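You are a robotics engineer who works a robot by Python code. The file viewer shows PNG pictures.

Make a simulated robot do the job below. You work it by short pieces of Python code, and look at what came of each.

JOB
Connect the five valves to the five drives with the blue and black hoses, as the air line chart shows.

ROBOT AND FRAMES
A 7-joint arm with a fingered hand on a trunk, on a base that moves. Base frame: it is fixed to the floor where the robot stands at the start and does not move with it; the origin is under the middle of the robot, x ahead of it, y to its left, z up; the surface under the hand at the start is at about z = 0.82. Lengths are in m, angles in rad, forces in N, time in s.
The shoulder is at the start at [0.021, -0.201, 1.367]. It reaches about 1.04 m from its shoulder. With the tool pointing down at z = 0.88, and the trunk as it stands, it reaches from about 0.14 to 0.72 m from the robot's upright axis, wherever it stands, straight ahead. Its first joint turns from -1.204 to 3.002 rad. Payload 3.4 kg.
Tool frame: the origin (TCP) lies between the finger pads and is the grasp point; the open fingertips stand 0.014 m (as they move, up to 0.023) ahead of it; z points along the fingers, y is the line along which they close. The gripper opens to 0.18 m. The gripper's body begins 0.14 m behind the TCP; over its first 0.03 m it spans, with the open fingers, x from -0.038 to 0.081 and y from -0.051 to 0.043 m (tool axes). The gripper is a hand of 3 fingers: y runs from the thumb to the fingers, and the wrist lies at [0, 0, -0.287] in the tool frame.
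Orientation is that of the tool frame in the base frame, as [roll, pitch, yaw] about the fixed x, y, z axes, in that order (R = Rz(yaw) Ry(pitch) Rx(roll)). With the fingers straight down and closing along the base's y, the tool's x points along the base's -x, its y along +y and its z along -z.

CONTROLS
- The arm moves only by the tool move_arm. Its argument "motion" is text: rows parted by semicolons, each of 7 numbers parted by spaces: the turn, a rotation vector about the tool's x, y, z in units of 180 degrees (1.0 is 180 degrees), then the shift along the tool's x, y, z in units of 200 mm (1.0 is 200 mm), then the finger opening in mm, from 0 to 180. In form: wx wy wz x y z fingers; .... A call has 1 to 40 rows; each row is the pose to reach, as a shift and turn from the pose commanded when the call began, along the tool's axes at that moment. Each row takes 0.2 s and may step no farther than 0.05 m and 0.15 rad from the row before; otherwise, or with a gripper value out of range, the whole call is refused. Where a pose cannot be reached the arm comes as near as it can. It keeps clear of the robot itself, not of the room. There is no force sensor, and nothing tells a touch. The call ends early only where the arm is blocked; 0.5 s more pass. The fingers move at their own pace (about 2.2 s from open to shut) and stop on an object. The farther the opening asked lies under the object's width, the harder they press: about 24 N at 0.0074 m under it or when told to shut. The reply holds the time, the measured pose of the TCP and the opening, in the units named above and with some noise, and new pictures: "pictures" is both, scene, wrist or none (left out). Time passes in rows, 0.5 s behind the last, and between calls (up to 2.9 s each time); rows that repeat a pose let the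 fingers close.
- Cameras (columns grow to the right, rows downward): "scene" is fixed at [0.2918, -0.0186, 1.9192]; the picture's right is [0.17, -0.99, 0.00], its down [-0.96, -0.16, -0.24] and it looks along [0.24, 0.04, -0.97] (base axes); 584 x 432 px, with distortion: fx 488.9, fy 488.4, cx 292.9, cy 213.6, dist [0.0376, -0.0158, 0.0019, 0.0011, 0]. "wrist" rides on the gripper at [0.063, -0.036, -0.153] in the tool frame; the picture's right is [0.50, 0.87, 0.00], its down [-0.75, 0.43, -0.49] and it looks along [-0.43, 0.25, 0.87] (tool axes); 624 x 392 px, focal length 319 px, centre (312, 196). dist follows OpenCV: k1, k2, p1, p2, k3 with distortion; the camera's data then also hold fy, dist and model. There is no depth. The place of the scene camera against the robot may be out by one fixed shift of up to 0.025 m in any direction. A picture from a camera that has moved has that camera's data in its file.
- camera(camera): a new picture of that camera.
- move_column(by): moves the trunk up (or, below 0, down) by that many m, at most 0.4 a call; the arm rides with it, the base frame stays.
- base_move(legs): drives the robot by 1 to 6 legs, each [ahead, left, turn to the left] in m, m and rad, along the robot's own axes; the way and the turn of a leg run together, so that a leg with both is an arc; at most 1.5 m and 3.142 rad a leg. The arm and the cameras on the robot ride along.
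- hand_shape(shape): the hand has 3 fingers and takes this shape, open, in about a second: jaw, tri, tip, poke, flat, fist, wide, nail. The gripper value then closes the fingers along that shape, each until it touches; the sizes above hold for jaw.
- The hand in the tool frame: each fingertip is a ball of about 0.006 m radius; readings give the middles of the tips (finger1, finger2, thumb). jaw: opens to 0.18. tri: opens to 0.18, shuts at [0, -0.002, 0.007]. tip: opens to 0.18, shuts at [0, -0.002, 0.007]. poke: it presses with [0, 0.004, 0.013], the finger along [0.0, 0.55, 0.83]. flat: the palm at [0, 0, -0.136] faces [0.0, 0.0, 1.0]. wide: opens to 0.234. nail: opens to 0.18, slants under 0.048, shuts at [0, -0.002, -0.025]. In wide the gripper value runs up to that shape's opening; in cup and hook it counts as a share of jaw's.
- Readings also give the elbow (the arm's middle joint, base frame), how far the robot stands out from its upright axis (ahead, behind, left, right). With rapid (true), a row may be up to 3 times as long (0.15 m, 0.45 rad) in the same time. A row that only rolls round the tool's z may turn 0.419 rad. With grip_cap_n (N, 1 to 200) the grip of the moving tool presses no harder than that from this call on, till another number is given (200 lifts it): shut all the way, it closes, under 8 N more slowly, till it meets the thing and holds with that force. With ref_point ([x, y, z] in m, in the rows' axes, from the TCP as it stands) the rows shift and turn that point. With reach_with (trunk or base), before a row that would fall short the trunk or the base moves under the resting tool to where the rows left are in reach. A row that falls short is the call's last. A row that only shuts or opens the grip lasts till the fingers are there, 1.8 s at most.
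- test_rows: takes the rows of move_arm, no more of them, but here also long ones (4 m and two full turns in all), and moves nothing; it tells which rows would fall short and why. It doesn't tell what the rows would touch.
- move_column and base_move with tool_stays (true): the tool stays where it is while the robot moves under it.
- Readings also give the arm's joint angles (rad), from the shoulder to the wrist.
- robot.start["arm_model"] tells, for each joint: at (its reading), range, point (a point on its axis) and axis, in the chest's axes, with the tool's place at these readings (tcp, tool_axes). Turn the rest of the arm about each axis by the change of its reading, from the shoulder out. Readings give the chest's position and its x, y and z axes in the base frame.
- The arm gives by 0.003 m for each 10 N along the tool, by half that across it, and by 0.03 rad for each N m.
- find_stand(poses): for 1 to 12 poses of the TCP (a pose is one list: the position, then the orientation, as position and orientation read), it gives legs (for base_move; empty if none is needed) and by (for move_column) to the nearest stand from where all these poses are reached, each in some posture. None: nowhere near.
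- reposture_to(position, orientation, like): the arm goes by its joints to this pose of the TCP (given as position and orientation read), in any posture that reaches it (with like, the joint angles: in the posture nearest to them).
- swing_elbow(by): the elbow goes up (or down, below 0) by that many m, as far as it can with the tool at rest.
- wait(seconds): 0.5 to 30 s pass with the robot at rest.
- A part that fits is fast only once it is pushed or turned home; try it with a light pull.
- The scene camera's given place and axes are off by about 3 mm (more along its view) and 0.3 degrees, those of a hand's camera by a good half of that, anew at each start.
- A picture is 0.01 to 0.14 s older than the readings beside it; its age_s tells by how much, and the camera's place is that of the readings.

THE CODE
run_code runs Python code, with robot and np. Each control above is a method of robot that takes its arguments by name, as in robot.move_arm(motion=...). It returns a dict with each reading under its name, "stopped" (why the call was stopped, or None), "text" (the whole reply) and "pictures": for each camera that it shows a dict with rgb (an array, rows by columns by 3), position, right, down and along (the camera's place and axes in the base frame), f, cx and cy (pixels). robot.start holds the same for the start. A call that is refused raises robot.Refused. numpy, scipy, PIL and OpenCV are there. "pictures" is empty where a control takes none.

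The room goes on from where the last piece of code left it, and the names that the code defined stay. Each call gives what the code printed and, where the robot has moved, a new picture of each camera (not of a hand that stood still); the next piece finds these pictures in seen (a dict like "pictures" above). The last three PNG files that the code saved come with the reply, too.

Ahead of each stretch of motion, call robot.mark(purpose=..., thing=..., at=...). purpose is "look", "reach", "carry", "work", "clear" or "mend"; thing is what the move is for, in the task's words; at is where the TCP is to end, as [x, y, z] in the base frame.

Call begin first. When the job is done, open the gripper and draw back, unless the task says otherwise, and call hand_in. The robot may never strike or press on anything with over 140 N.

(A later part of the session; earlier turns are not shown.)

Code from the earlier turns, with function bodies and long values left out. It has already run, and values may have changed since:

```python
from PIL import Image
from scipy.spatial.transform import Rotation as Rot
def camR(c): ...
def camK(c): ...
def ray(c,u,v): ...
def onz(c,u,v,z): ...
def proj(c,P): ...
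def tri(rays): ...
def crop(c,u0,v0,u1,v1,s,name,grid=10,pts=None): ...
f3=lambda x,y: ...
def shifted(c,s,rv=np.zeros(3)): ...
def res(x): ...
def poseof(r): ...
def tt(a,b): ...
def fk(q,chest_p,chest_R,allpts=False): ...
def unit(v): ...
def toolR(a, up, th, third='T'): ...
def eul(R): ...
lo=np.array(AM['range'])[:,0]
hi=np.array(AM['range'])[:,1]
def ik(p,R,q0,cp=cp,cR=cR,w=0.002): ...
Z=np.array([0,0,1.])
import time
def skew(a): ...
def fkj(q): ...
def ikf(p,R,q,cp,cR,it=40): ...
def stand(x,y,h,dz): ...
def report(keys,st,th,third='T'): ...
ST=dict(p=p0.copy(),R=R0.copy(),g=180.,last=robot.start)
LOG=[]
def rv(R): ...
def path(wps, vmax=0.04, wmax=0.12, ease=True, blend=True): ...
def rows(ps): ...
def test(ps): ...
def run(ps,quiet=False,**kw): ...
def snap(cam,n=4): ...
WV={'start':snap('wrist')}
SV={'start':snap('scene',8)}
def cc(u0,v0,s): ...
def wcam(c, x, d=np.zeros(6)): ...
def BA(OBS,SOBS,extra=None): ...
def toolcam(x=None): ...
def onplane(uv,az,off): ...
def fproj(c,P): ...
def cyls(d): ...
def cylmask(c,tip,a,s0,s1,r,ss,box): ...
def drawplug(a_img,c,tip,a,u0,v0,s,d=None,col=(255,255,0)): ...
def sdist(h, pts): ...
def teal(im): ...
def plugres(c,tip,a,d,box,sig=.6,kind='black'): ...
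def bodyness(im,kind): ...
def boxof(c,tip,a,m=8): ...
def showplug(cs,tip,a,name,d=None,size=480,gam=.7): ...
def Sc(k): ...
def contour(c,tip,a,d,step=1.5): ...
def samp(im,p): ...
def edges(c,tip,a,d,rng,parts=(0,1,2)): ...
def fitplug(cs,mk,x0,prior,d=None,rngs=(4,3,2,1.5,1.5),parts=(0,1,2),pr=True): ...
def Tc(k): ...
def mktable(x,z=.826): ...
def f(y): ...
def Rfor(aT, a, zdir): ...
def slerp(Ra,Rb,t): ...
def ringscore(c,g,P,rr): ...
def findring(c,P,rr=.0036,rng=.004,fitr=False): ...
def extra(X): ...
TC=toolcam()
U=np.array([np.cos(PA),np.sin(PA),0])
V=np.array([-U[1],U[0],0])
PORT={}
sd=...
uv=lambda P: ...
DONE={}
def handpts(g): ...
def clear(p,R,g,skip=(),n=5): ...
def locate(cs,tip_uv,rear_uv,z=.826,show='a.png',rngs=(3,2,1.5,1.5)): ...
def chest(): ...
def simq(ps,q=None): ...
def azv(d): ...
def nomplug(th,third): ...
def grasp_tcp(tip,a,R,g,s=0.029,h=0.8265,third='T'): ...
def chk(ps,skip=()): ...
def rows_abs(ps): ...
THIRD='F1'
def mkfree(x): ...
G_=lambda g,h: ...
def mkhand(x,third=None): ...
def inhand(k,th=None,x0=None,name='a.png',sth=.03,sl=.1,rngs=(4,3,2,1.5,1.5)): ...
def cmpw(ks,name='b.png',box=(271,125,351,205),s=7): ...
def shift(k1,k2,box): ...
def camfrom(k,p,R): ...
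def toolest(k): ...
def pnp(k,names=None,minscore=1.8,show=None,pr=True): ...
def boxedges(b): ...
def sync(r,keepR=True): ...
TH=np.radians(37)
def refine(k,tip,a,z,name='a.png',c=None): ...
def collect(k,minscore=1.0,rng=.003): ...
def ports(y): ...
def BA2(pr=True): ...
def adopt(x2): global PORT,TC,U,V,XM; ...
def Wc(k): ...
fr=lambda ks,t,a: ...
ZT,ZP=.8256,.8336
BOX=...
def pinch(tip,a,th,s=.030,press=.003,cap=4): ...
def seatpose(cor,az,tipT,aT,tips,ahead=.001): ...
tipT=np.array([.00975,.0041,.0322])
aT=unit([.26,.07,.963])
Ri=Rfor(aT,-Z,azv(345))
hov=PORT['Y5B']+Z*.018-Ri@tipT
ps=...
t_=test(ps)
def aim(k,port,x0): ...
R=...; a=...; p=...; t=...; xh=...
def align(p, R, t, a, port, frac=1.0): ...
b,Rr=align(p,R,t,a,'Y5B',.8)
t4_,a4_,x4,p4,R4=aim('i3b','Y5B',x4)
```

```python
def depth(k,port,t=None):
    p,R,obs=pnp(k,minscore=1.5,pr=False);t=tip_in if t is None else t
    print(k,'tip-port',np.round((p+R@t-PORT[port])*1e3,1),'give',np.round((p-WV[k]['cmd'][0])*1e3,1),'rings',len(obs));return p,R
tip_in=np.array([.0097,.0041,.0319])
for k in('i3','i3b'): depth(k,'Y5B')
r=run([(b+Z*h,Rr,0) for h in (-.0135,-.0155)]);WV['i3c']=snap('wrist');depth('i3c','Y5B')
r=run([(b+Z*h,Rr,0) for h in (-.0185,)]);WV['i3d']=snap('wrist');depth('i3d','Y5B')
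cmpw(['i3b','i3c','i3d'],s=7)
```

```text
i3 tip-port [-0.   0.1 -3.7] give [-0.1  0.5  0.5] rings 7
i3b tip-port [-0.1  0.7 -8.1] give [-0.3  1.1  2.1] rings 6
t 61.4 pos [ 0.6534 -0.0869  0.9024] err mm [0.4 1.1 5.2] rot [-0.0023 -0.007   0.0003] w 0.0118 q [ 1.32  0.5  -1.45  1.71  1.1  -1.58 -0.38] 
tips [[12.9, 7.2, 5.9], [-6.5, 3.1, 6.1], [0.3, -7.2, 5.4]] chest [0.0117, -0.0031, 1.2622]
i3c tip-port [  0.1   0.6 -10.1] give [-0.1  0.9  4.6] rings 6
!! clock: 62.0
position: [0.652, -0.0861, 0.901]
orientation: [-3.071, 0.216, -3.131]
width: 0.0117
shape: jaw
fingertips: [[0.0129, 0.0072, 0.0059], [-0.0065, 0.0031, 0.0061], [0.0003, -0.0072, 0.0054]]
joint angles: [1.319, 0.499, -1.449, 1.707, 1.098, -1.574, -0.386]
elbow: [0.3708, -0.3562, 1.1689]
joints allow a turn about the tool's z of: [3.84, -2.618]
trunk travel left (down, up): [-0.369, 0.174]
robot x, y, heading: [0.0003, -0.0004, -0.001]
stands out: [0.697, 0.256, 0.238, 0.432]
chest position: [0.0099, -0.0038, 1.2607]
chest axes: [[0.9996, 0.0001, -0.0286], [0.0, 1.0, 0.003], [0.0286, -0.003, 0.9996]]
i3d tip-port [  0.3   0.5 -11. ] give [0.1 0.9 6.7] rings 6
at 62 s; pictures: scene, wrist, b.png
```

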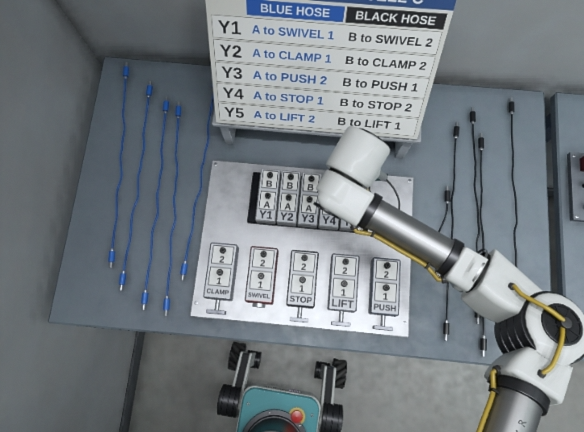

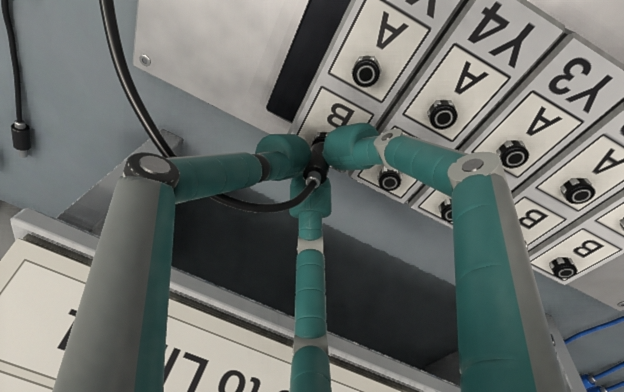

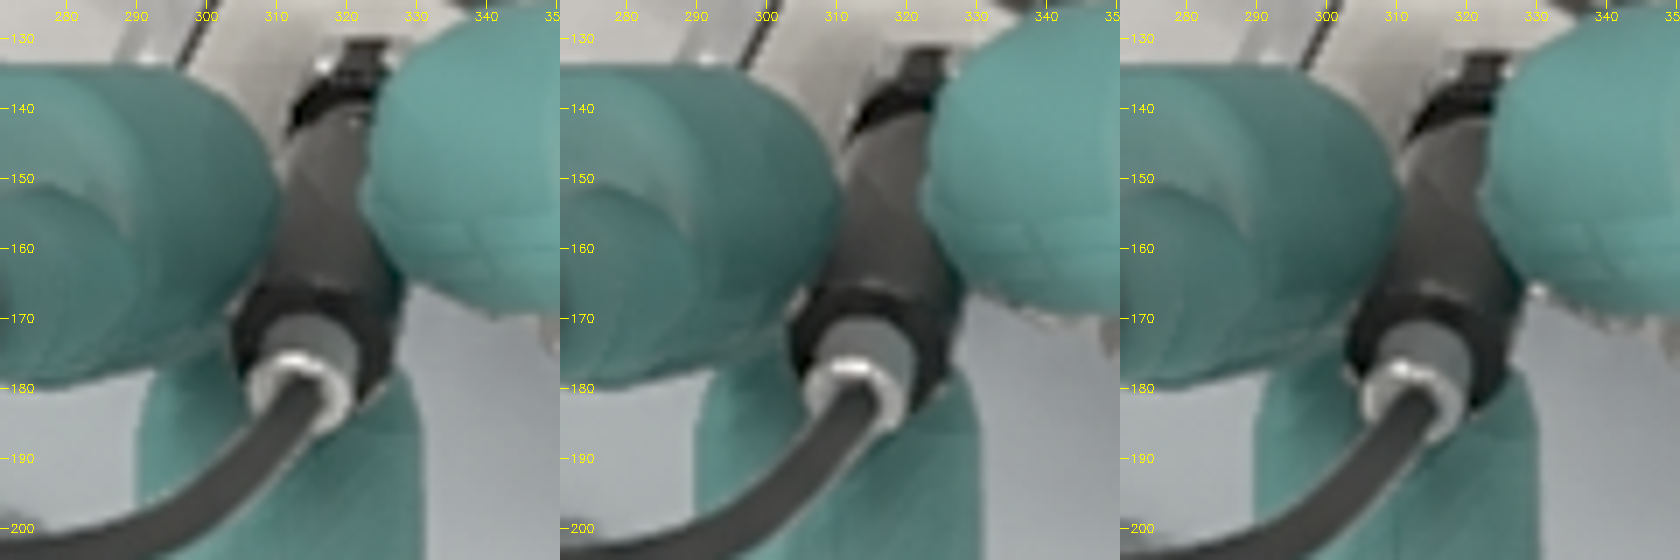

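```python
def run(ps,quiet=False,tol=.006,**kw):
    while ps:
        a,ps=ps[:40],ps[40:]
        r=robot.move_arm(motion=rows(a),**kw);ST['last']=r;LOG.append(r)
        ST['p'],ST['R'],ST['g']=a[-1][0].copy(),a[-1][1].copy(),a[-1][2]
        p,R=poseof(r)
        if r['stopped'] or np.linalg.norm(p-ST['p'])>tol or 'short' in r['text']:
            print('!!',r['stopped'],r['text'],'cmd',ST['p']); return r
    if not quiet: print('t',r['clock'],'pos',p,'err mm',np.round((p-ST['p'])*1e3,1),'rot',np.round(rv(R@ST['R'].T)*1e3,1),'w',r['width'],'q',np.round(r['joint angles'],2),'\ntips',np.round(np.array(r['fingertips'])*1e3,1).tolist(),'chest z',r['chest position'][2])
    return r
r=run([(b+Z*h,Rr,0) for h in (-.0185,-.0205,-.0225)],tol=.02,grip_cap_n=24);WV['i3e']=snap('wrist');depth('i3e','Y5B')
cmpw(['i3d','i3e'],s=9)
```

```text
t 63.0 pos [ 0.653  -0.0879  0.8958] err mm [0.  0.1 5.6] rot [-0.4 -3.9  0.7] w 0.012 q [ 1.31  0.5  -1.45  1.7   1.09 -1.57 -0.39] 
tips [[11.0, 7.5, 5.0], [-6.2, 1.9, 5.4], [0.4, -6.3, 5.6]] chest z 1.2606
i3e tip-port [  0.2   0.3 -16.2] give [0.1 0.6 5.5] rings 6
at 63 s; pictures: scene, wrist, b.png
```

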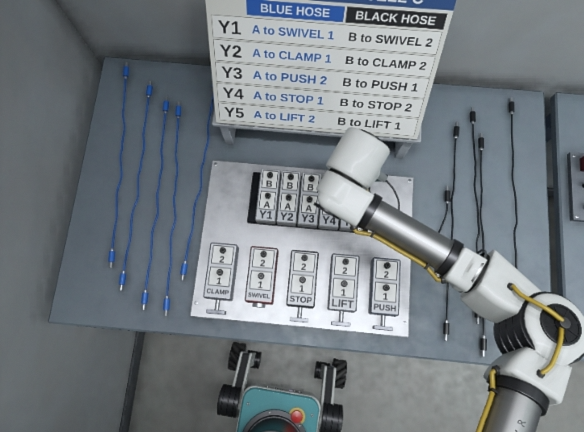

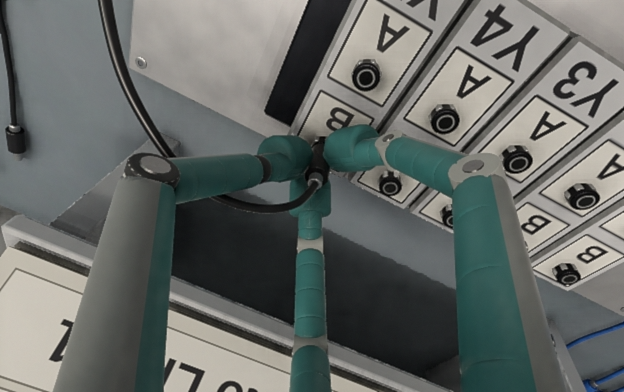

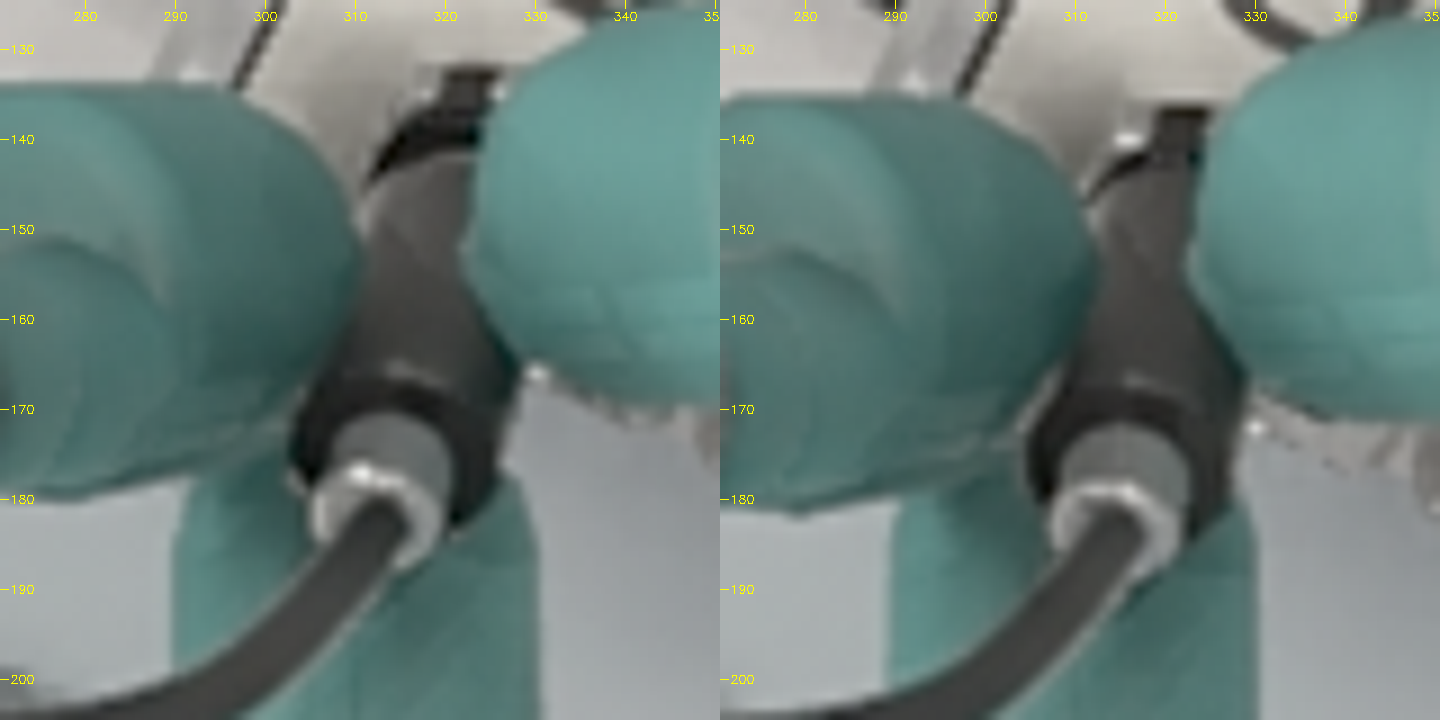

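```python
r=run([(b+Z*h,Rr,0) for h in (-.016,-.0115)],tol=.02);WV['i3f']=snap('wrist');depth('i3f','Y5B')
cmpw(['i3e','i3f'],s=9)
```

```text
t 64.0 pos [ 0.654  -0.088   0.8976] err mm [ 1.  -0.  -3.6] rot [-3.4  1.   1.1] w 0.0113 q [ 1.32  0.5  -1.45  1.71  1.1  -1.58 -0.39] 
tips [[12.3, 6.6, 6.0], [-5.9, 3.5, 5.6], [0.4, -6.3, 5.6]] chest z 1.2603
i3f tip-port [ -0.3  -0.2 -14.4] give [-0.2  0.2 -3.7] rings 6
at 64 s; pictures: scene, wrist, b.png
```

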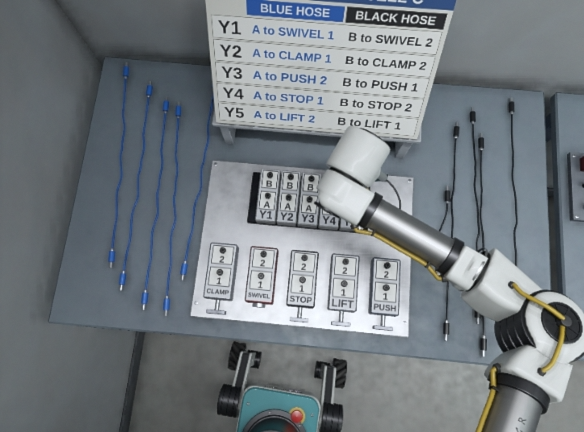

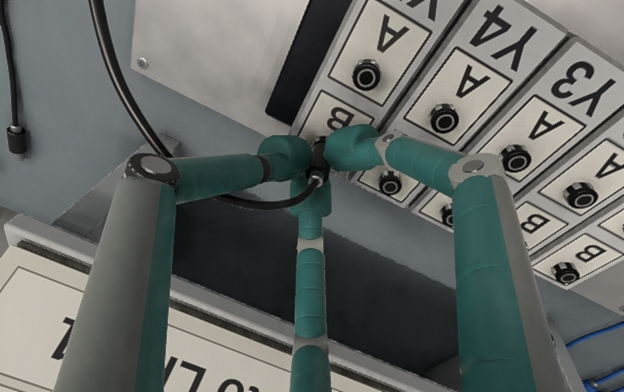

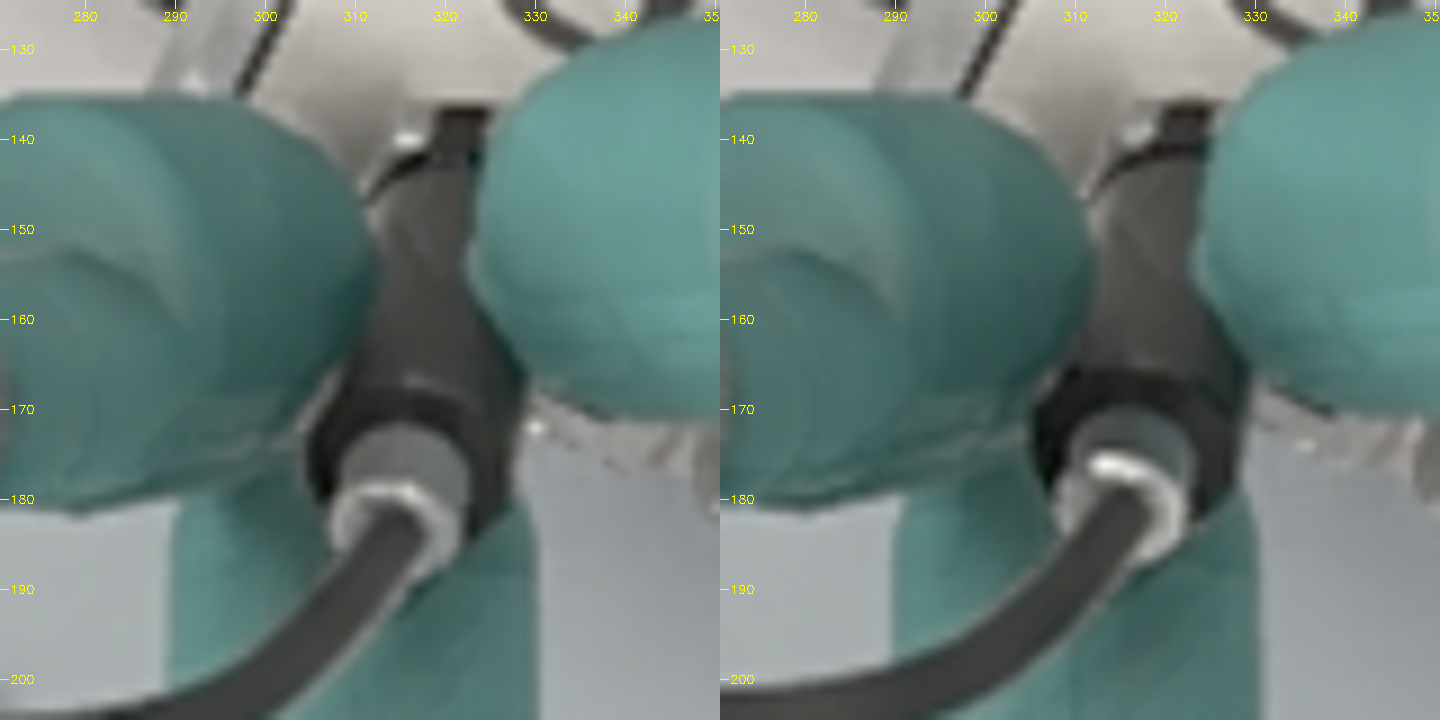

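```python
DONE['Y5B']='black'
pr_=np.array([.52,-.17,1.02])
robot.mark(purpose='clear',thing='black hose at port B of Y5',at=[float(v) for v in pr_])
r=run([(b-Z*.0145,Rr,14),(b-Z*.0145,Rr,28)]+[(b+Z*h-U*u_,Rr,30) for h,u_ in((-.005,0),(.012,.002),(.035,.008))],tol=.02)
WV['r3']=snap('wrist')
ps=path([(b+Z*.08-U*.05,Rr,30),(pr_,slerp(Rr,toolR(azv(45),Z,TH,'F1'),.15),30)],vmax=.04)
print(test(ps));r=run(ps);WV['r3b']=snap('wrist');SV['r3b']=snap('scene')
crop(WV['r3'],240,60,400,240,6,'a.png');crop(SV['r3b'],300,100,540,340,5,'b.png',20)
```

```text
t 66.0 pos [ 0.6448 -0.086   0.9497] err mm [-0.2  2.6  2. ] rot [-0.4  0.1 -0.3] w 0.0294 q [ 1.39  0.52 -1.42  1.77  1.17 -1.65 -0.36] 
tips [[19.6, 11.0, 8.1], [-18.2, 11.6, 7.2], [-0.1, -22.4, 6.7]] chest z 1.2617
every row is in reach
fingertips at the last pose, as now bent (base frame): [[0.506, -0.153, 1.01], [0.541, -0.163, 1.017], [0.516, -0.19, 1.01]]
t 67.8 pos [ 0.5208 -0.1677  1.0191] err mm [ 0.8  2.3 -0.9] rot [ 0.2 -1.8  5.5] w 0.0294 q [ 1.36  0.92 -1.2   2.25  1.41 -1.68 -0.04] 
tips [[18.6, 9.7, 7.8], [-18.2, 11.6, 7.2], [-0.1, -22.4, 6.7]] chest z 1.2616
at 68 s; pictures: scene, wrist, a.png, b.png
```

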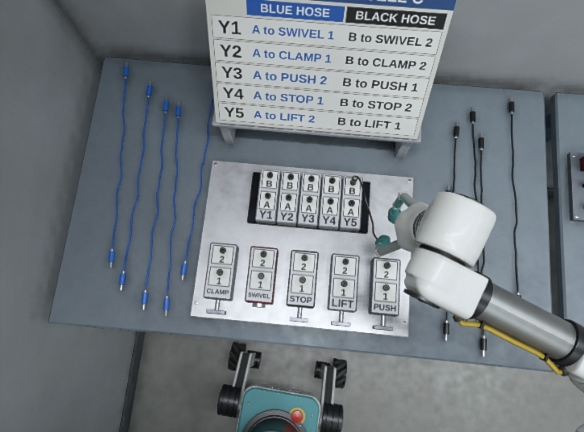

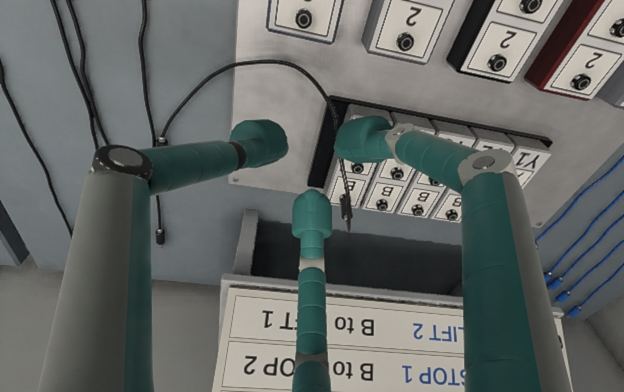

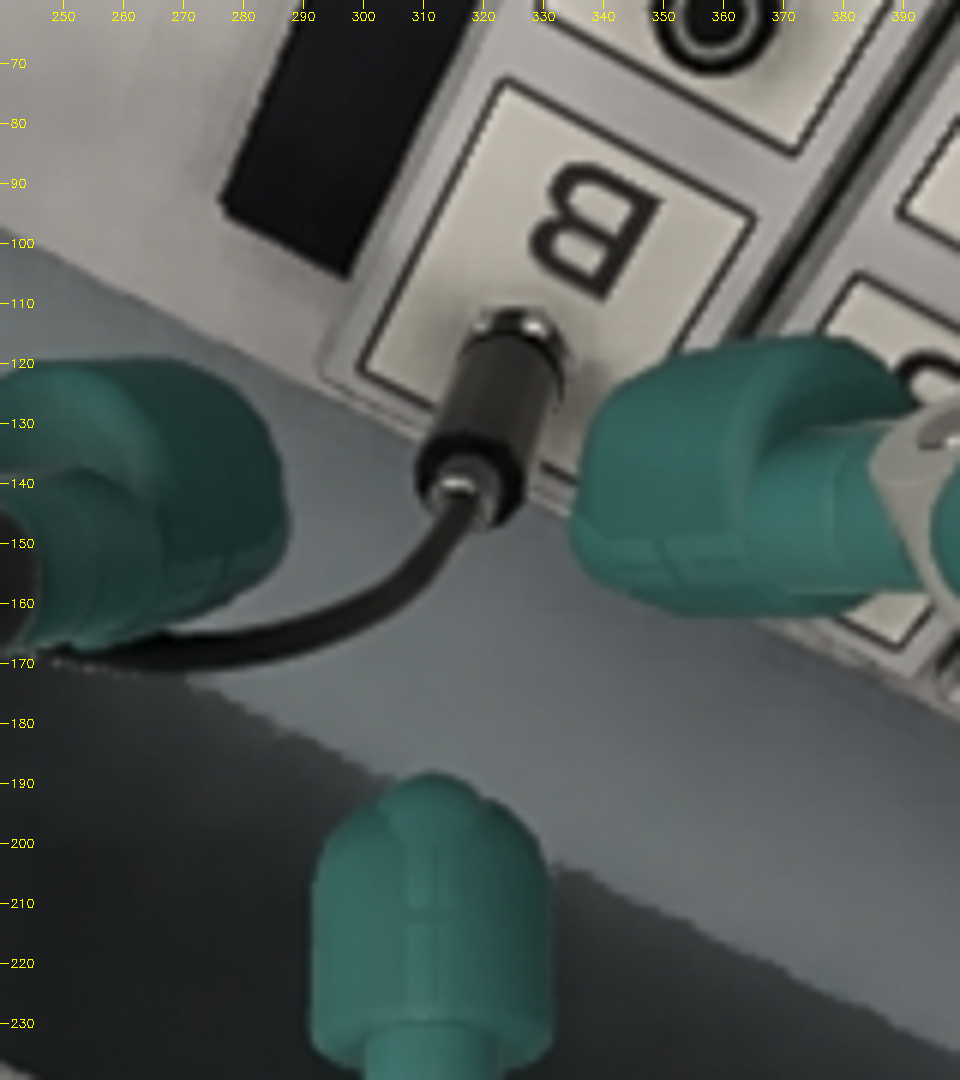

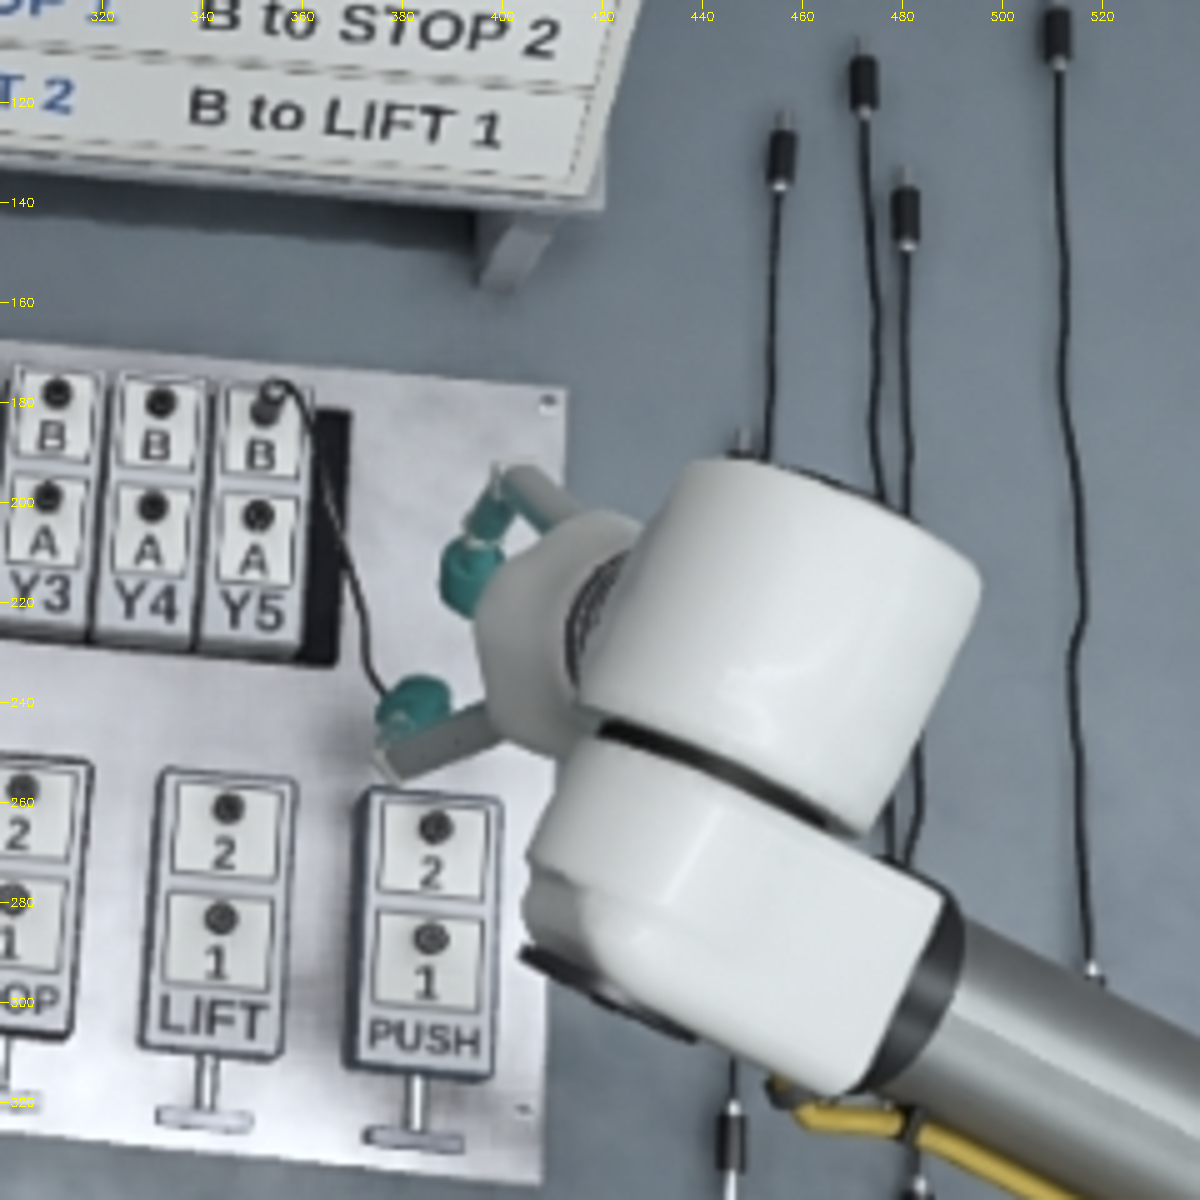

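```python
SV['avg']=SV['start']
cS=Sc('start')
BP={}
for k,(t_,r_) in dict(b1n=((110.4,267.5),(111.6,248.5)),b2n=((120.4,290.3),(123.2,270.3)),b3n=((143.2,309.6),(145,289.6)),b4n=((165.4,315.6),(166.5,295.4)),b5n=((182,279.8),(184.9,260.3)),
    b1f=(f3(380,187),f3(376,238)),b2f=(f3(451,242),f3(446,294)),b3f=(f3(500,290),f3(496,341)),b4f=(f3(537,303),f3(534,355))).items():
    t=onz(cS,*t_,ZT);a=unit(t-onz(cS,*r_,ZT));BP[k]=(t,a);print(k,t,round(np.degrees(np.arctan2(a[1],a[0]))))
print('wall',[uv(onz(cS,*f3(*p),0)).round(3) for p in((432,1000),(385,1290),(412,1000),(360,1290))],'table',[uv(onz(cS,*f3(*p),.82)).round(3) for p in((147,965),(315,172))])
def corners():
    C={}
    for k in list(sd)+['valves','plate']:
        u0,u1,v0,v1,z0,z1=BOX[k]
        for n,u_,v_,az in(('NR',u0,v0,45),('FR',u1,v0,135),('FL',u1,v1,225),('NL',u0,v1,315)): C[k+n]=(U*u_+V*v_+Z*z1,az+np.degrees(np.arctan2(U[1],U[0])))
    return C
COR=corners()
def pickpose(t,a,th=None,third='F1'):
    R=toolR(a,Z,th or TH,third);return grasp_tcp(t,a,R,22,s=.03,h=t[2],third=third),R
def anvilpose(n,az=None,third='F1'):
    c,a0=COR[n];a=azv(a0 if az is None else az);return pickpose(c+a*.029+Z*.001,a,third=third)
def portpose(n,d):
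    R=Rfor(aT,-Z,azv(d));return PORT[n]-Z*.005-R@tipT,R
Qs=[np.array(q) for q in([1.2,.6,-1.3,1.1,2.,-1.8,-.9],[.7,.6,-1.3,1.3,.3,-.4,1.8],[1.3,.5,-1.44,1.7,1.1,-1.6,-.3],[1.3,.5,-1.44,1.7,1.1,-1.6,2.])]
def margin(p,R,st):
    x,y,h,z=st;tilt=Rot.from_euler('y',(1.39-z)*.22).as_matrix();Rz=Rot.from_euler('z',h).as_matrix();cp_=np.array([x,y,z])+Rz@[.005+(1.39-z)*.05,-.006,0];best=-9
    for q0_ in Qs:
        q,e,P=ikf(p,R,q0_,cp_,Rz@tilt,it=30);m=np.minimum(q-lo,hi-q);m[3]=min(hi[3]-q[3],q[3]-.3)
        best=max(best,m.min() if e<.005 else -e)
        if best>.3: break
    return best
tasks={k:pickpose(*BP[k]) for k in('b1n','b2n','b4n','b5n','b2f','b4f')}
tasks.update(aFL=anvilpose('CLAMPFL'),aNL=anvilpose('valvesNL'),Y1A=portpose('Y1A',139),Y5A=portpose('Y5A',139),Y5A2=portpose('Y5A',49),CL1=portpose('CLAMP1',49),SW1=portpose('SWIVEL1',49),ST1=portpose('STOP1',49),ST1b=portpose('STOP1',139),PU2=portpose('PUSH2',49))
for st in[(0,.22,.07,1.2),(0,.18,.4,1.26),(0,.16,.6,1.26),(0,.16,.6,1.33),(-.03,.15,.85,1.26),(-.03,.15,.85,1.33),(0,.15,.85,1.38)]:
    print(st,' '.join('%s:%.2f'%(k,margin(*v,st)) for k,v in tasks.items()))
```

```text
b1n [0.3851 0.4111 0.8256] -169
b2n [0.3402 0.3769 0.8256] -174
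b3n [0.3078 0.3182 0.8256] -171
b4n [0.303  0.2681 0.8256] -170
b5n [0.3836 0.2498 0.8256] -176
b1f [0.8851 0.5007 0.8256] 10
b2f [0.8459 0.432  0.8256] 8
b3f [0.8105 0.3834 0.8256] 9
b4f [0.8041 0.3515 0.8256] 10
wall [array([0.269, 0.533, 0.   ]), array([-0.066,  0.53 ,  0.   ]), array([0.266, 0.558, 0.   ]), array([-0.069,  0.56 ,  0.   ])] table [array([0.288, 0.494, 0.82 ]), array([0.93 , 0.495, 0.82 ])]
(0, 0.22, 0.07, 1.2) b1n:-0.17 b2n:0.25 b4n:0.31 b5n:0.25 b2f:0.37 b4f:0.52 aFL:0.06 aNL:0.23 Y1A:0.00 Y5A:0.28 Y5A2:0.60 CL1:-0.13 SW1:-0.16 ST1:-0.07 ST1b:-0.08 PU2:0.36
(0, 0.18, 0.4, 1.26) b1n:0.10 b2n:0.34 b4n:0.35 b5n:0.34 b2f:0.46 b4f:0.66 aFL:0.15 aNL:0.20 Y1A:-0.12 Y5A:0.26 Y5A2:0.40 CL1:-0.32 SW1:-0.42 ST1:-0.33 ST1b:-0.12 PU2:0.35
(0, 0.16, 0.6, 1.26) b1n:0.25 b2n:0.36 b4n:0.41 b5n:0.34 b2f:0.63 b4f:0.78 aFL:0.17 aNL:0.20 Y1A:-0.11 Y5A:0.29 Y5A2:0.31 CL1:-0.52 SW1:-0.64 ST1:-0.53 ST1b:0.03 PU2:0.13
(0, 0.16, 0.6, 1.33) b1n:0.15 b2n:0.37 b4n:0.44 b5n:0.37 b2f:0.46 b4f:0.54 aFL:0.21 aNL:0.24 Y1A:-0.12 Y5A:0.30 Y5A2:0.37 CL1:-0.23 SW1:-0.31 ST1:-0.19 ST1b:-0.07 PU2:0.21
(-0.03, 0.15, 0.85, 1.26) b1n:0.33 b2n:0.39 b4n:0.46 b5n:0.38 b2f:0.66 b4f:0.62 aFL:0.18 aNL:0.20 Y1A:0.08 Y5A:0.53 Y5A2:0.33 CL1:-0.61 SW1:-0.65 ST1:-0.35 ST1b:0.05 PU2:0.17
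(-0.03, 0.15, 0.85, 1.33) b1n:0.24 b2n:0.42 b4n:0.50 b5n:0.42 b2f:0.61 b4f:0.60 aFL:0.24 aNL:0.23 Y1A:0.01 Y5A:0.57 Y5A2:0.40 CL1:-0.29 SW1:-0.25 ST1:-0.02 ST1b:0.11 PU2:0.31
(0, 0.15, 0.85, 1.38) b1n:0.29 b2n:0.48 b4n:0.58 b5n:0.50 b2f:0.55 b4f:0.55 aFL:0.32 aNL:0.29 Y1A:0.00 Y5A:0.57 Y5A2:0.39 CL1:-0.13 SW1:-0.07 ST1:0.08 ST1b:0.06 PU2:0.31
at 68 s; pictures: none, as the robot has not moved
```

```python
def foot_ok(x,y,h):
    Rz=Rot.from_euler('z',h).as_matrix();P=uv(np.array([x,y,0])+np.array([[a,b,0] for a in(-.256,.256) for b in(-.24,.24)])@Rz.T)
    return round(.53-P[:,1].max(),3),round(P[:,0].max(),3)
T2={k:[pickpose(*BP[k])] for k in('b1n','b5n','b2f')}
T2.update(aFL=[anvilpose('CLAMPFL')],aNL=[anvilpose('valvesNL')],Y1A=[portpose('Y1A',d) for d in(139,95)],Y1Ab=[portpose('Y1A',49)],Y5A=[portpose('Y5A',139)],CL1=[portpose('CLAMP1',d) for d in(49,)],CL1b=[portpose('CLAMP1',d) for d in(139,100)],SW1=[portpose('SWIVEL1',49)],SW1b=[portpose('SWIVEL1',d) for d in(139,100)],ST1=[portpose('STOP1',49)],PU2=[portpose('PUSH2',49)])
t0=time.time()
for st in[(-.06,.14,.6,1.33),(-.06,.14,.6,1.40),(-.08,.14,.9,1.33),(-.08,.14,.9,1.40),(-.03,.05,.9,1.33),(-.03,.05,.9,1.40),(0,0,.7,1.33),(0,0,.7,1.40),(-.05,.0,1.1,1.36),(-.1,.1,1.2,1.38)]:
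    print(st,foot_ok(*st[:3]),' '.join('%s:%.2f'%(k,max(margin(*w,st) for w in v)) for k,v in T2.items()))
print(time.time()-t0)
```

```text
(-0.06, 0.14, 0.6, 1.33) (np.float64(0.05), np.float64(0.292)) b1n:-0.16 b5n:0.33 b2f:0.31 aFL:0.10 aNL:0.23 Y1A:0.61 Y1Ab:0.45 Y5A:0.32 CL1:0.03 CL1b:0.27 SW1:-0.03 SW1b:0.11 ST1:0.01 PU2:0.31
(-0.06, 0.14, 0.6, 1.4) (np.float64(0.05), np.float64(0.292)) b1n:-0.25 b5n:0.22 b2f:-0.05 aFL:-0.02 aNL:0.34 Y1A:0.58 Y1Ab:0.56 Y5A:0.37 CL1:0.17 CL1b:0.27 SW1:0.14 SW1b:0.23 ST1:0.16 PU2:0.42
(-0.08, 0.14, 0.9, 1.33) (np.float64(0.034), np.float64(0.28)) b1n:-0.03 b5n:0.34 b2f:0.59 aFL:0.17 aNL:0.22 Y1A:0.55 Y1Ab:0.38 Y5A:0.58 CL1:-0.09 CL1b:0.18 SW1:-0.07 SW1b:0.18 ST1:0.05 PU2:0.30
(-0.08, 0.14, 0.9, 1.4) (np.float64(0.034), np.float64(0.28)) b1n:-0.14 b5n:0.34 b2f:0.23 aFL:0.18 aNL:0.33 Y1A:0.54 Y1Ab:0.49 Y5A:0.61 CL1:0.11 CL1b:0.29 SW1:0.13 SW1b:0.19 ST1:0.23 PU2:0.46
(-0.03, 0.05, 0.9, 1.33) (np.float64(0.127), np.float64(0.323)) b1n:-0.10 b5n:0.40 b2f:0.42 aFL:0.15 aNL:0.20 Y1A:0.41 Y1Ab:0.27 Y5A:0.34 CL1:-0.12 CL1b:0.14 SW1:-0.28 SW1b:0.06 ST1:-0.23 PU2:0.19
(-0.03, 0.05, 0.9, 1.4) (np.float64(0.127), np.float64(0.323)) b1n:-0.21 b5n:0.40 b2f:-0.01 aFL:0.14 aNL:0.27 Y1A:0.52 Y1Ab:0.39 Y5A:0.32 CL1:0.10 CL1b:0.26 SW1:0.04 SW1b:0.18 ST1:0.06 PU2:0.35
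(0, 0, 0.7, 1.33) (np.float64(0.185), np.float64(0.348)) b1n:-0.25 b5n:0.33 b2f:-0.03 aFL:-0.01 aNL:0.20 Y1A:0.47 Y1Ab:0.34 Y5A:-0.06 CL1:0.06 CL1b:0.26 SW1:-0.13 SW1b:0.13 ST1:-0.29 PU2:0.02
(0, 0, 0.7, 1.4) (np.float64(0.185), np.float64(0.348)) b1n:-0.34 b5n:0.13 b2f:-0.15 aFL:-0.08 aNL:0.24 Y1A:0.57 Y1Ab:0.45 Y5A:-0.02 CL1:0.20 CL1b:0.37 SW1:0.09 SW1b:0.25 ST1:0.03 PU2:0.18
(-0.05, 0.0, 1.1, 1.36) (np.float64(0.183), np.float64(0.288)) b1n:-0.16 b5n:0.41 b2f:0.22 aFL:0.12 aNL:0.22 Y1A:0.47 Y1Ab:0.33 Y5A:0.44 CL1:0.03 CL1b:0.27 SW1:-0.08 SW1b:0.13 ST1:-0.02 PU2:0.31
(-0.1, 0.1, 1.2, 1.38) (np.float64(0.089), np.float64(0.234)) b1n:-0.08 b5n:0.43 b2f:0.45 aFL:0.25 aNL:0.28 Y1A:0.47 Y1Ab:0.45 Y5A:0.56 CL1:0.08 CL1b:0.24 SW1:0.15 SW1b:0.28 ST1:0.28 PU2:0.19
3.4222023487091064
at 68 s; pictures: none, as the robot has not moved
```

```python
def leg(dx,dy,th):
    Vm=np.array([[np.sin(th)/th,-(1-np.cos(th))/th],[(1-np.cos(th))/th,np.sin(th)/th]]) if abs(th)>1e-6 else np.eye(2)
    return [*map(float,np.linalg.solve(Vm,[dx,dy])),float(th)]
p5,R5=pickpose(*BP['b5n'])
robot.mark(purpose='reach',thing='near plug of the first blue hose',at=[float(v) for v in p5])
r=robot.move_column(by=.09);sync(r)
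r=robot.base_move(legs=[leg(-.07,.115,.85)]);p,R=sync(r);print(r['text'])
```

```text
sync: moved [-0.8  0.7 89.8] [-3.4  0.1  3.9] chest [0.0044, -0.0061, 1.3536] [0.0003, -0.0004, -0.001] None
sync: moved [-123.3  567.3   89.1] [ -0.9  -3.  863.3] chest [-0.0622, 0.1123, 1.3538] [-0.0665, 0.1117, 0.863] None
clock: 72.5
position: [0.3967, 0.3973, 1.1091]
orientation: [3.023, 0.154, -2.541]
width: 0.0294
shape: jaw
fingertips: [[0.0186, 0.0097, 0.0078], [-0.0182, 0.0116, 0.0072], [-0.0001, -0.0224, 0.0067]]
joint angles: [1.169, 0.857, -1.005, 2.225, 1.354, -1.801, -0.086]
elbow: [0.4718, 0.0143, 1.2631]
trunk travel left (down, up): [-0.46, 0.082]
robot x, y, heading: [-0.0665, 0.1117, 0.863]
stands out: [0.577, 0.284, 0.265, 0.56]
chest position: [-0.0622, 0.1123, 1.3538]
chest axes: [[0.653, 0.7573, -0.0062], [-0.7573, 0.653, 0.0043], [0.0073, 0.0019, 1.0]]
at 73 s; pictures: scene, wrist
```

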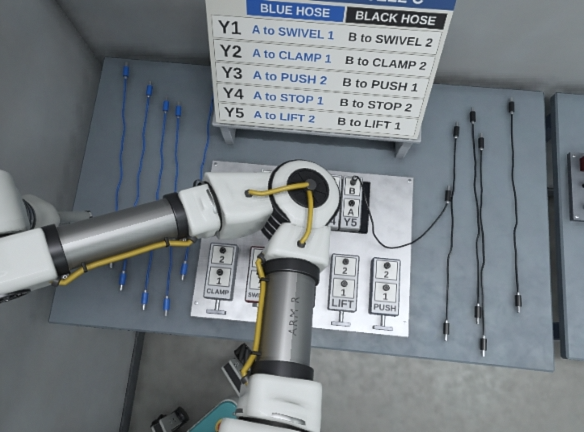

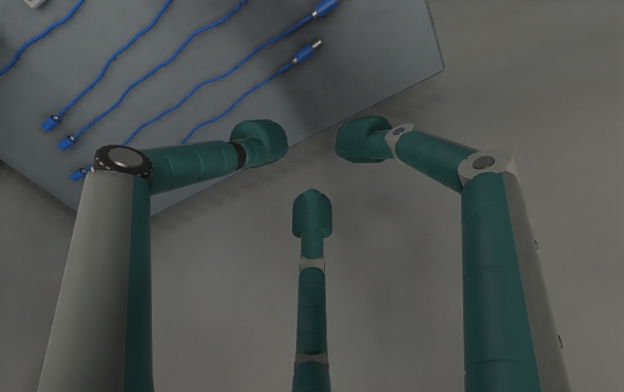

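```python
import time
ST['p'],ST['R']=poseof(ST['last'])
WV['L0']=snap('wrist');SV['L0']=snap('scene')
p,R=toolest('L0');print(p-ST['p'],rv(R@ST['R'].T))
Image.fromarray(SV['L0']['rgb']).resize((1168,864),Image.BICUBIC).save('a.png')
Image.fromarray(WV['L0']['rgb']).resize((1248,784),Image.BICUBIC).save('b.png')
Image.fromarray(SV['avg']['rgb']).resize((1168,864),Image.BICUBIC).save('c.png')
print(ST['last']['text'])
```

```text
[ 0.     -0.0006  0.0005] [-0.0008  0.0012  0.0006]
clock: 72.5
position: [0.3967, 0.3973, 1.1091]
orientation: [3.023, 0.154, -2.541]
width: 0.0294
shape: jaw
fingertips: [[0.0186, 0.0097, 0.0078], [-0.0182, 0.0116, 0.0072], [-0.0001, -0.0224, 0.0067]]
joint angles: [1.169, 0.857, -1.005, 2.225, 1.354, -1.801, -0.086]
elbow: [0.4718, 0.0143, 1.2631]
trunk travel left (down, up): [-0.46, 0.082]
robot x, y, heading: [-0.0665, 0.1117, 0.863]
stands out: [0.577, 0.284, 0.265, 0.56]
chest position: [-0.0622, 0.1123, 1.3538]
chest axes: [[0.653, 0.7573, -0.0062], [-0.7573, 0.653, 0.0043], [0.0073, 0.0019, 1.0]]
at 73 s; pictures: a.png, b.png, c.png
```

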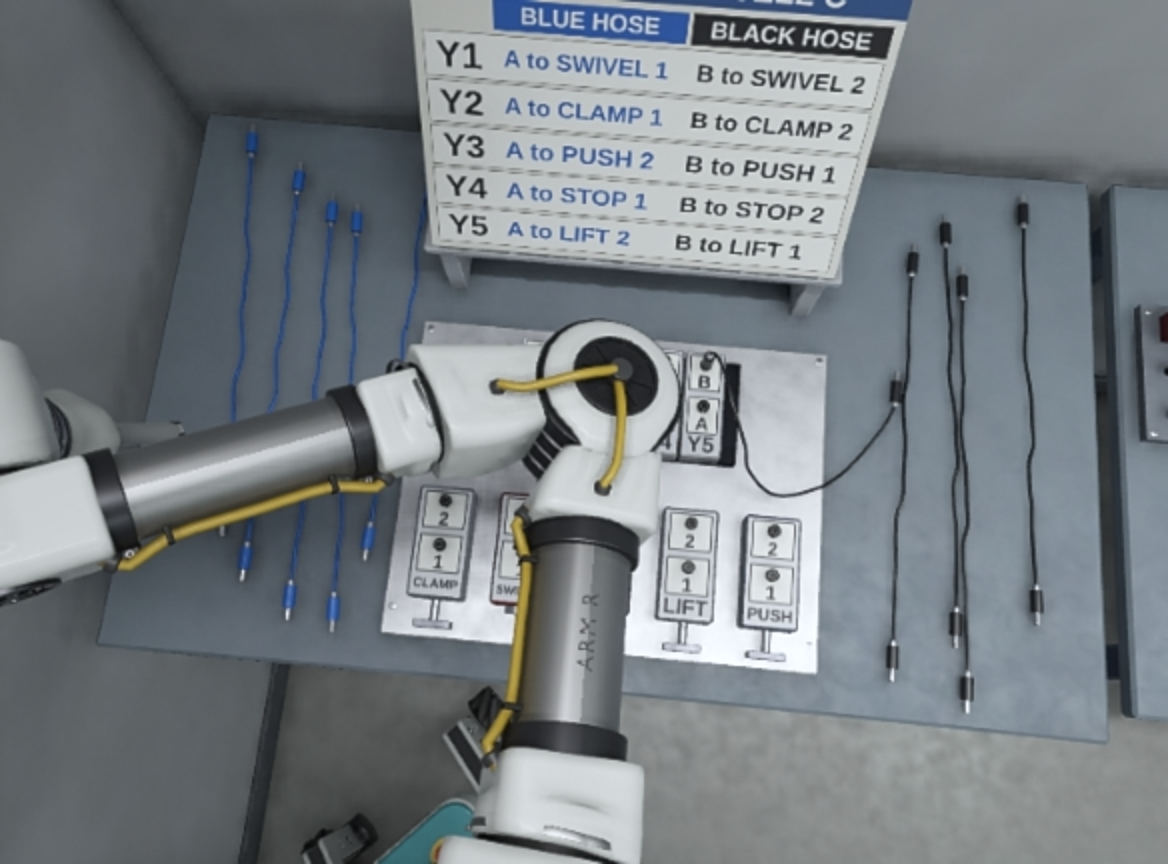

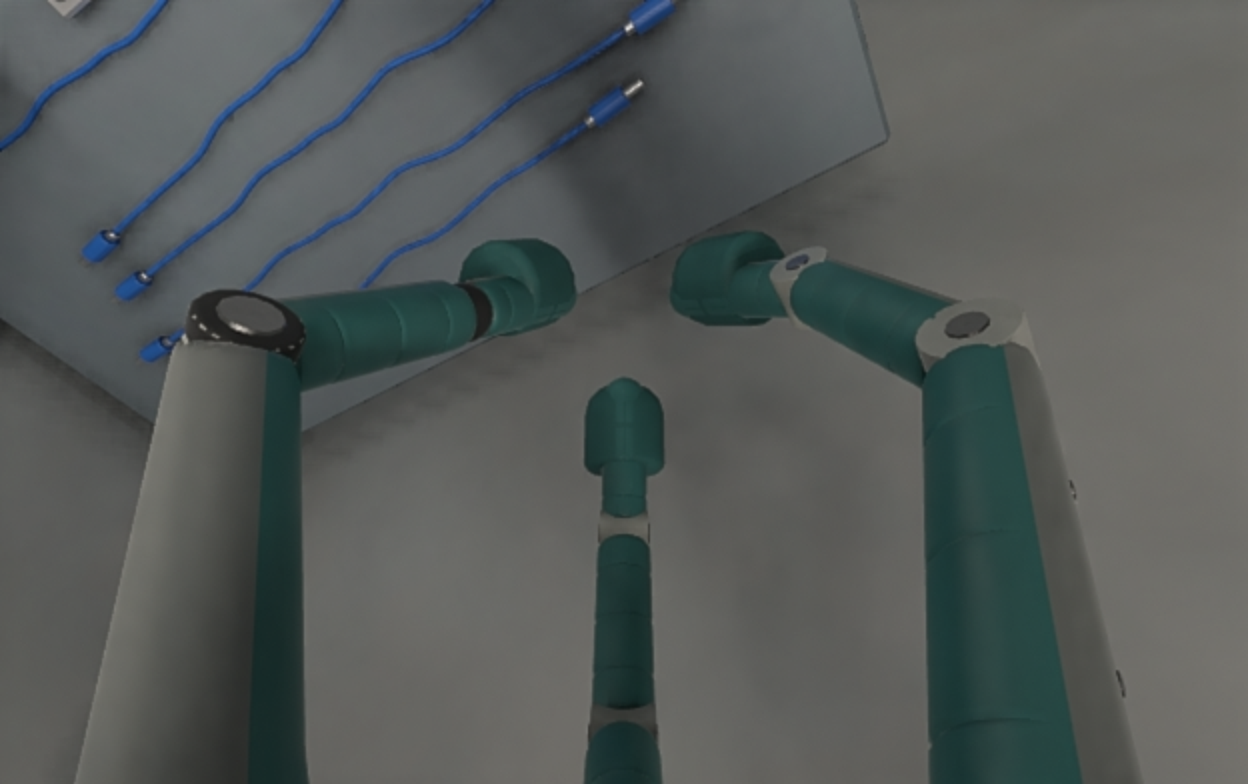

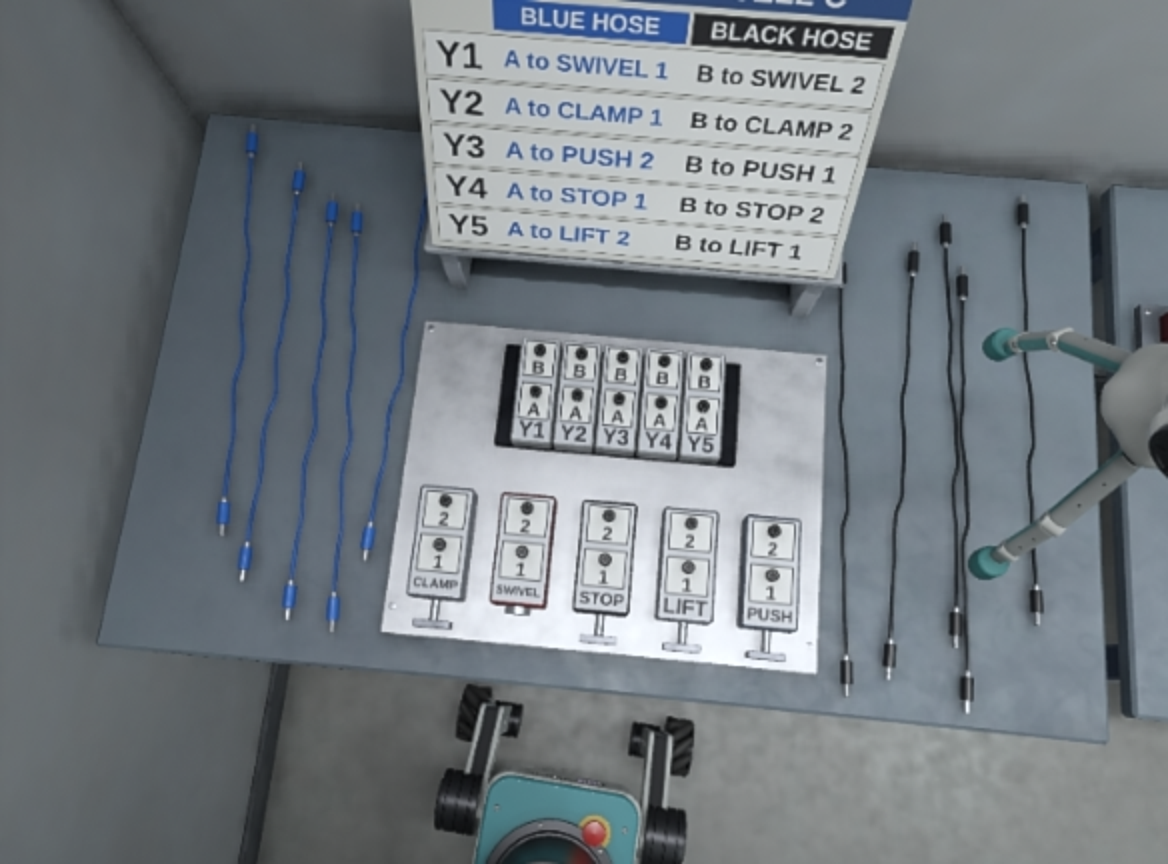

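```python
c=Wc('L0')
t,a=refine('L0',*BP['b1n'],ZT,name='a.png')
for n in('b4f','b3f'): 
    print(n,fproj(c,BP[n][0]-BP[n][1]*.025))
t5,a5=BP['b5n']
cs=Sc('L0');t5,a5=refine('L0',t5,a5,ZT,name='b.png',c=cs)
for th in(37,42,45):
    for roll in(0,3):
        Rg=toolR(a5,Z+V*np.tan(np.radians(roll)),np.radians(th),THIRD);p=grasp_tcp(t5,a5,Rg,22,s=.03,h=ZT+.0004,third=THIRD)
        print(th,roll,clear(p,Rg,22,n=3),clear(p,Rg,16,n=3))
th=np.radians(42);Rg=toolR(a5,Z,th,THIRD);p=grasp_tcp(t5,a5,Rg,26,s=.03,h=ZT+.016,third=THIRD)-a5*.01
ps=path([(p+[.03,.02,.07],slerp(ST['R'],Rg,.85),26),(p,Rg,26)],vmax=.04,wmax=.13);print(len(ps),test(ps),chk(ps),np.degrees(np.linalg.norm(rv(ST['R'].T@Rg))))
```

```text
edges [[12, 34, 8]] rms 0.41
plug [0.3852 0.4087 0.8256] [-0.9494 -0.3142  0.    ] moved mm [-0.7  0.6] deg 7.1
b4f [[ 47.5328 122.7655]]
b3f [[ 64.4065 142.1593]]
edges [[12, 16, 2]] rms 0.42
plug [0.3854 0.2513 0.8256] [-0.9975  0.0709  0.    ] moved mm [ 1.8 -2. ] deg -8.2
37 0 [(-5.4, 'CLAMP', 'T.1.7'), (-5.4, 'plate', 'T.0.5'), (1.7, 'table', 'F2.0.3')] [(-5.2, 'CLAMP', 'T.1.7'), (-4.0, 'plate', 'T.0.5'), (2.7, 'table', 'T.0.3')]
37 3 [(-4.7, 'CLAMP', 'T.1.7'), (-4.0, 'plate', 'T.0.5'), (0.6, 'table', 'F2.0.3')] [(-4.0, 'CLAMP', 'T.1.7'), (-2.9, 'plate', 'T.0.5'), (1.7, 'table', 'F2.0.3')]
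42 0 [(-7.1, 'CLAMP', 'T.1.7'), (-4.1, 'plate', 'T.0.5'), (2.6, 'table', 'T.0.3')] [(-5.6, 'CLAMP', 'T.1.7'), (-2.9, 'plate', 'T.0.5'), (3.5, 'table', 'T.0.3')]
42 3 [(-5.6, 'CLAMP', 'T.1.7'), (-2.7, 'plate', 'T.0.5'), (1.5, 'table', 'F2.0.3')] [(-4.0, 'CLAMP', 'T.1.7'), (-1.7, 'plate', 'T.0.5'), (2.5, 'table', 'F2.0.3')]
45 0 [(-7.1, 'CLAMP', 'T.1.7'), (-3.3, 'plate', 'T.0.5'), (3.2, 'table', 'T.0.3')] [(-5.3, 'CLAMP', 'T.1.7'), (-2.2, 'plate', 'T.0.5'), (4.0, 'table', 'T.0.3')]
45 3 [(-5.4, 'CLAMP', 'T.1.7'), (-1.9, 'plate', 'T.0.5'), (2.0, 'table', 'F2.0.3')] [(-3.7, 'CLAMP', 'T.1.7'), (-1.0, 'plate', 'T.0.5'), (3.0, 'table', 'F2.0.3')]
10 every row is in reach
fingertips at the last pose, as now bent (base frame): [[0.405, 0.248, 0.864], [0.428, 0.265, 0.842], [0.426, 0.228, 0.841]] (-3.3, 'CLAMP', 'T.1.3', 9) 53.20240247431298
at 73 s; pictures: scene, wrist, a.png, b.png
```

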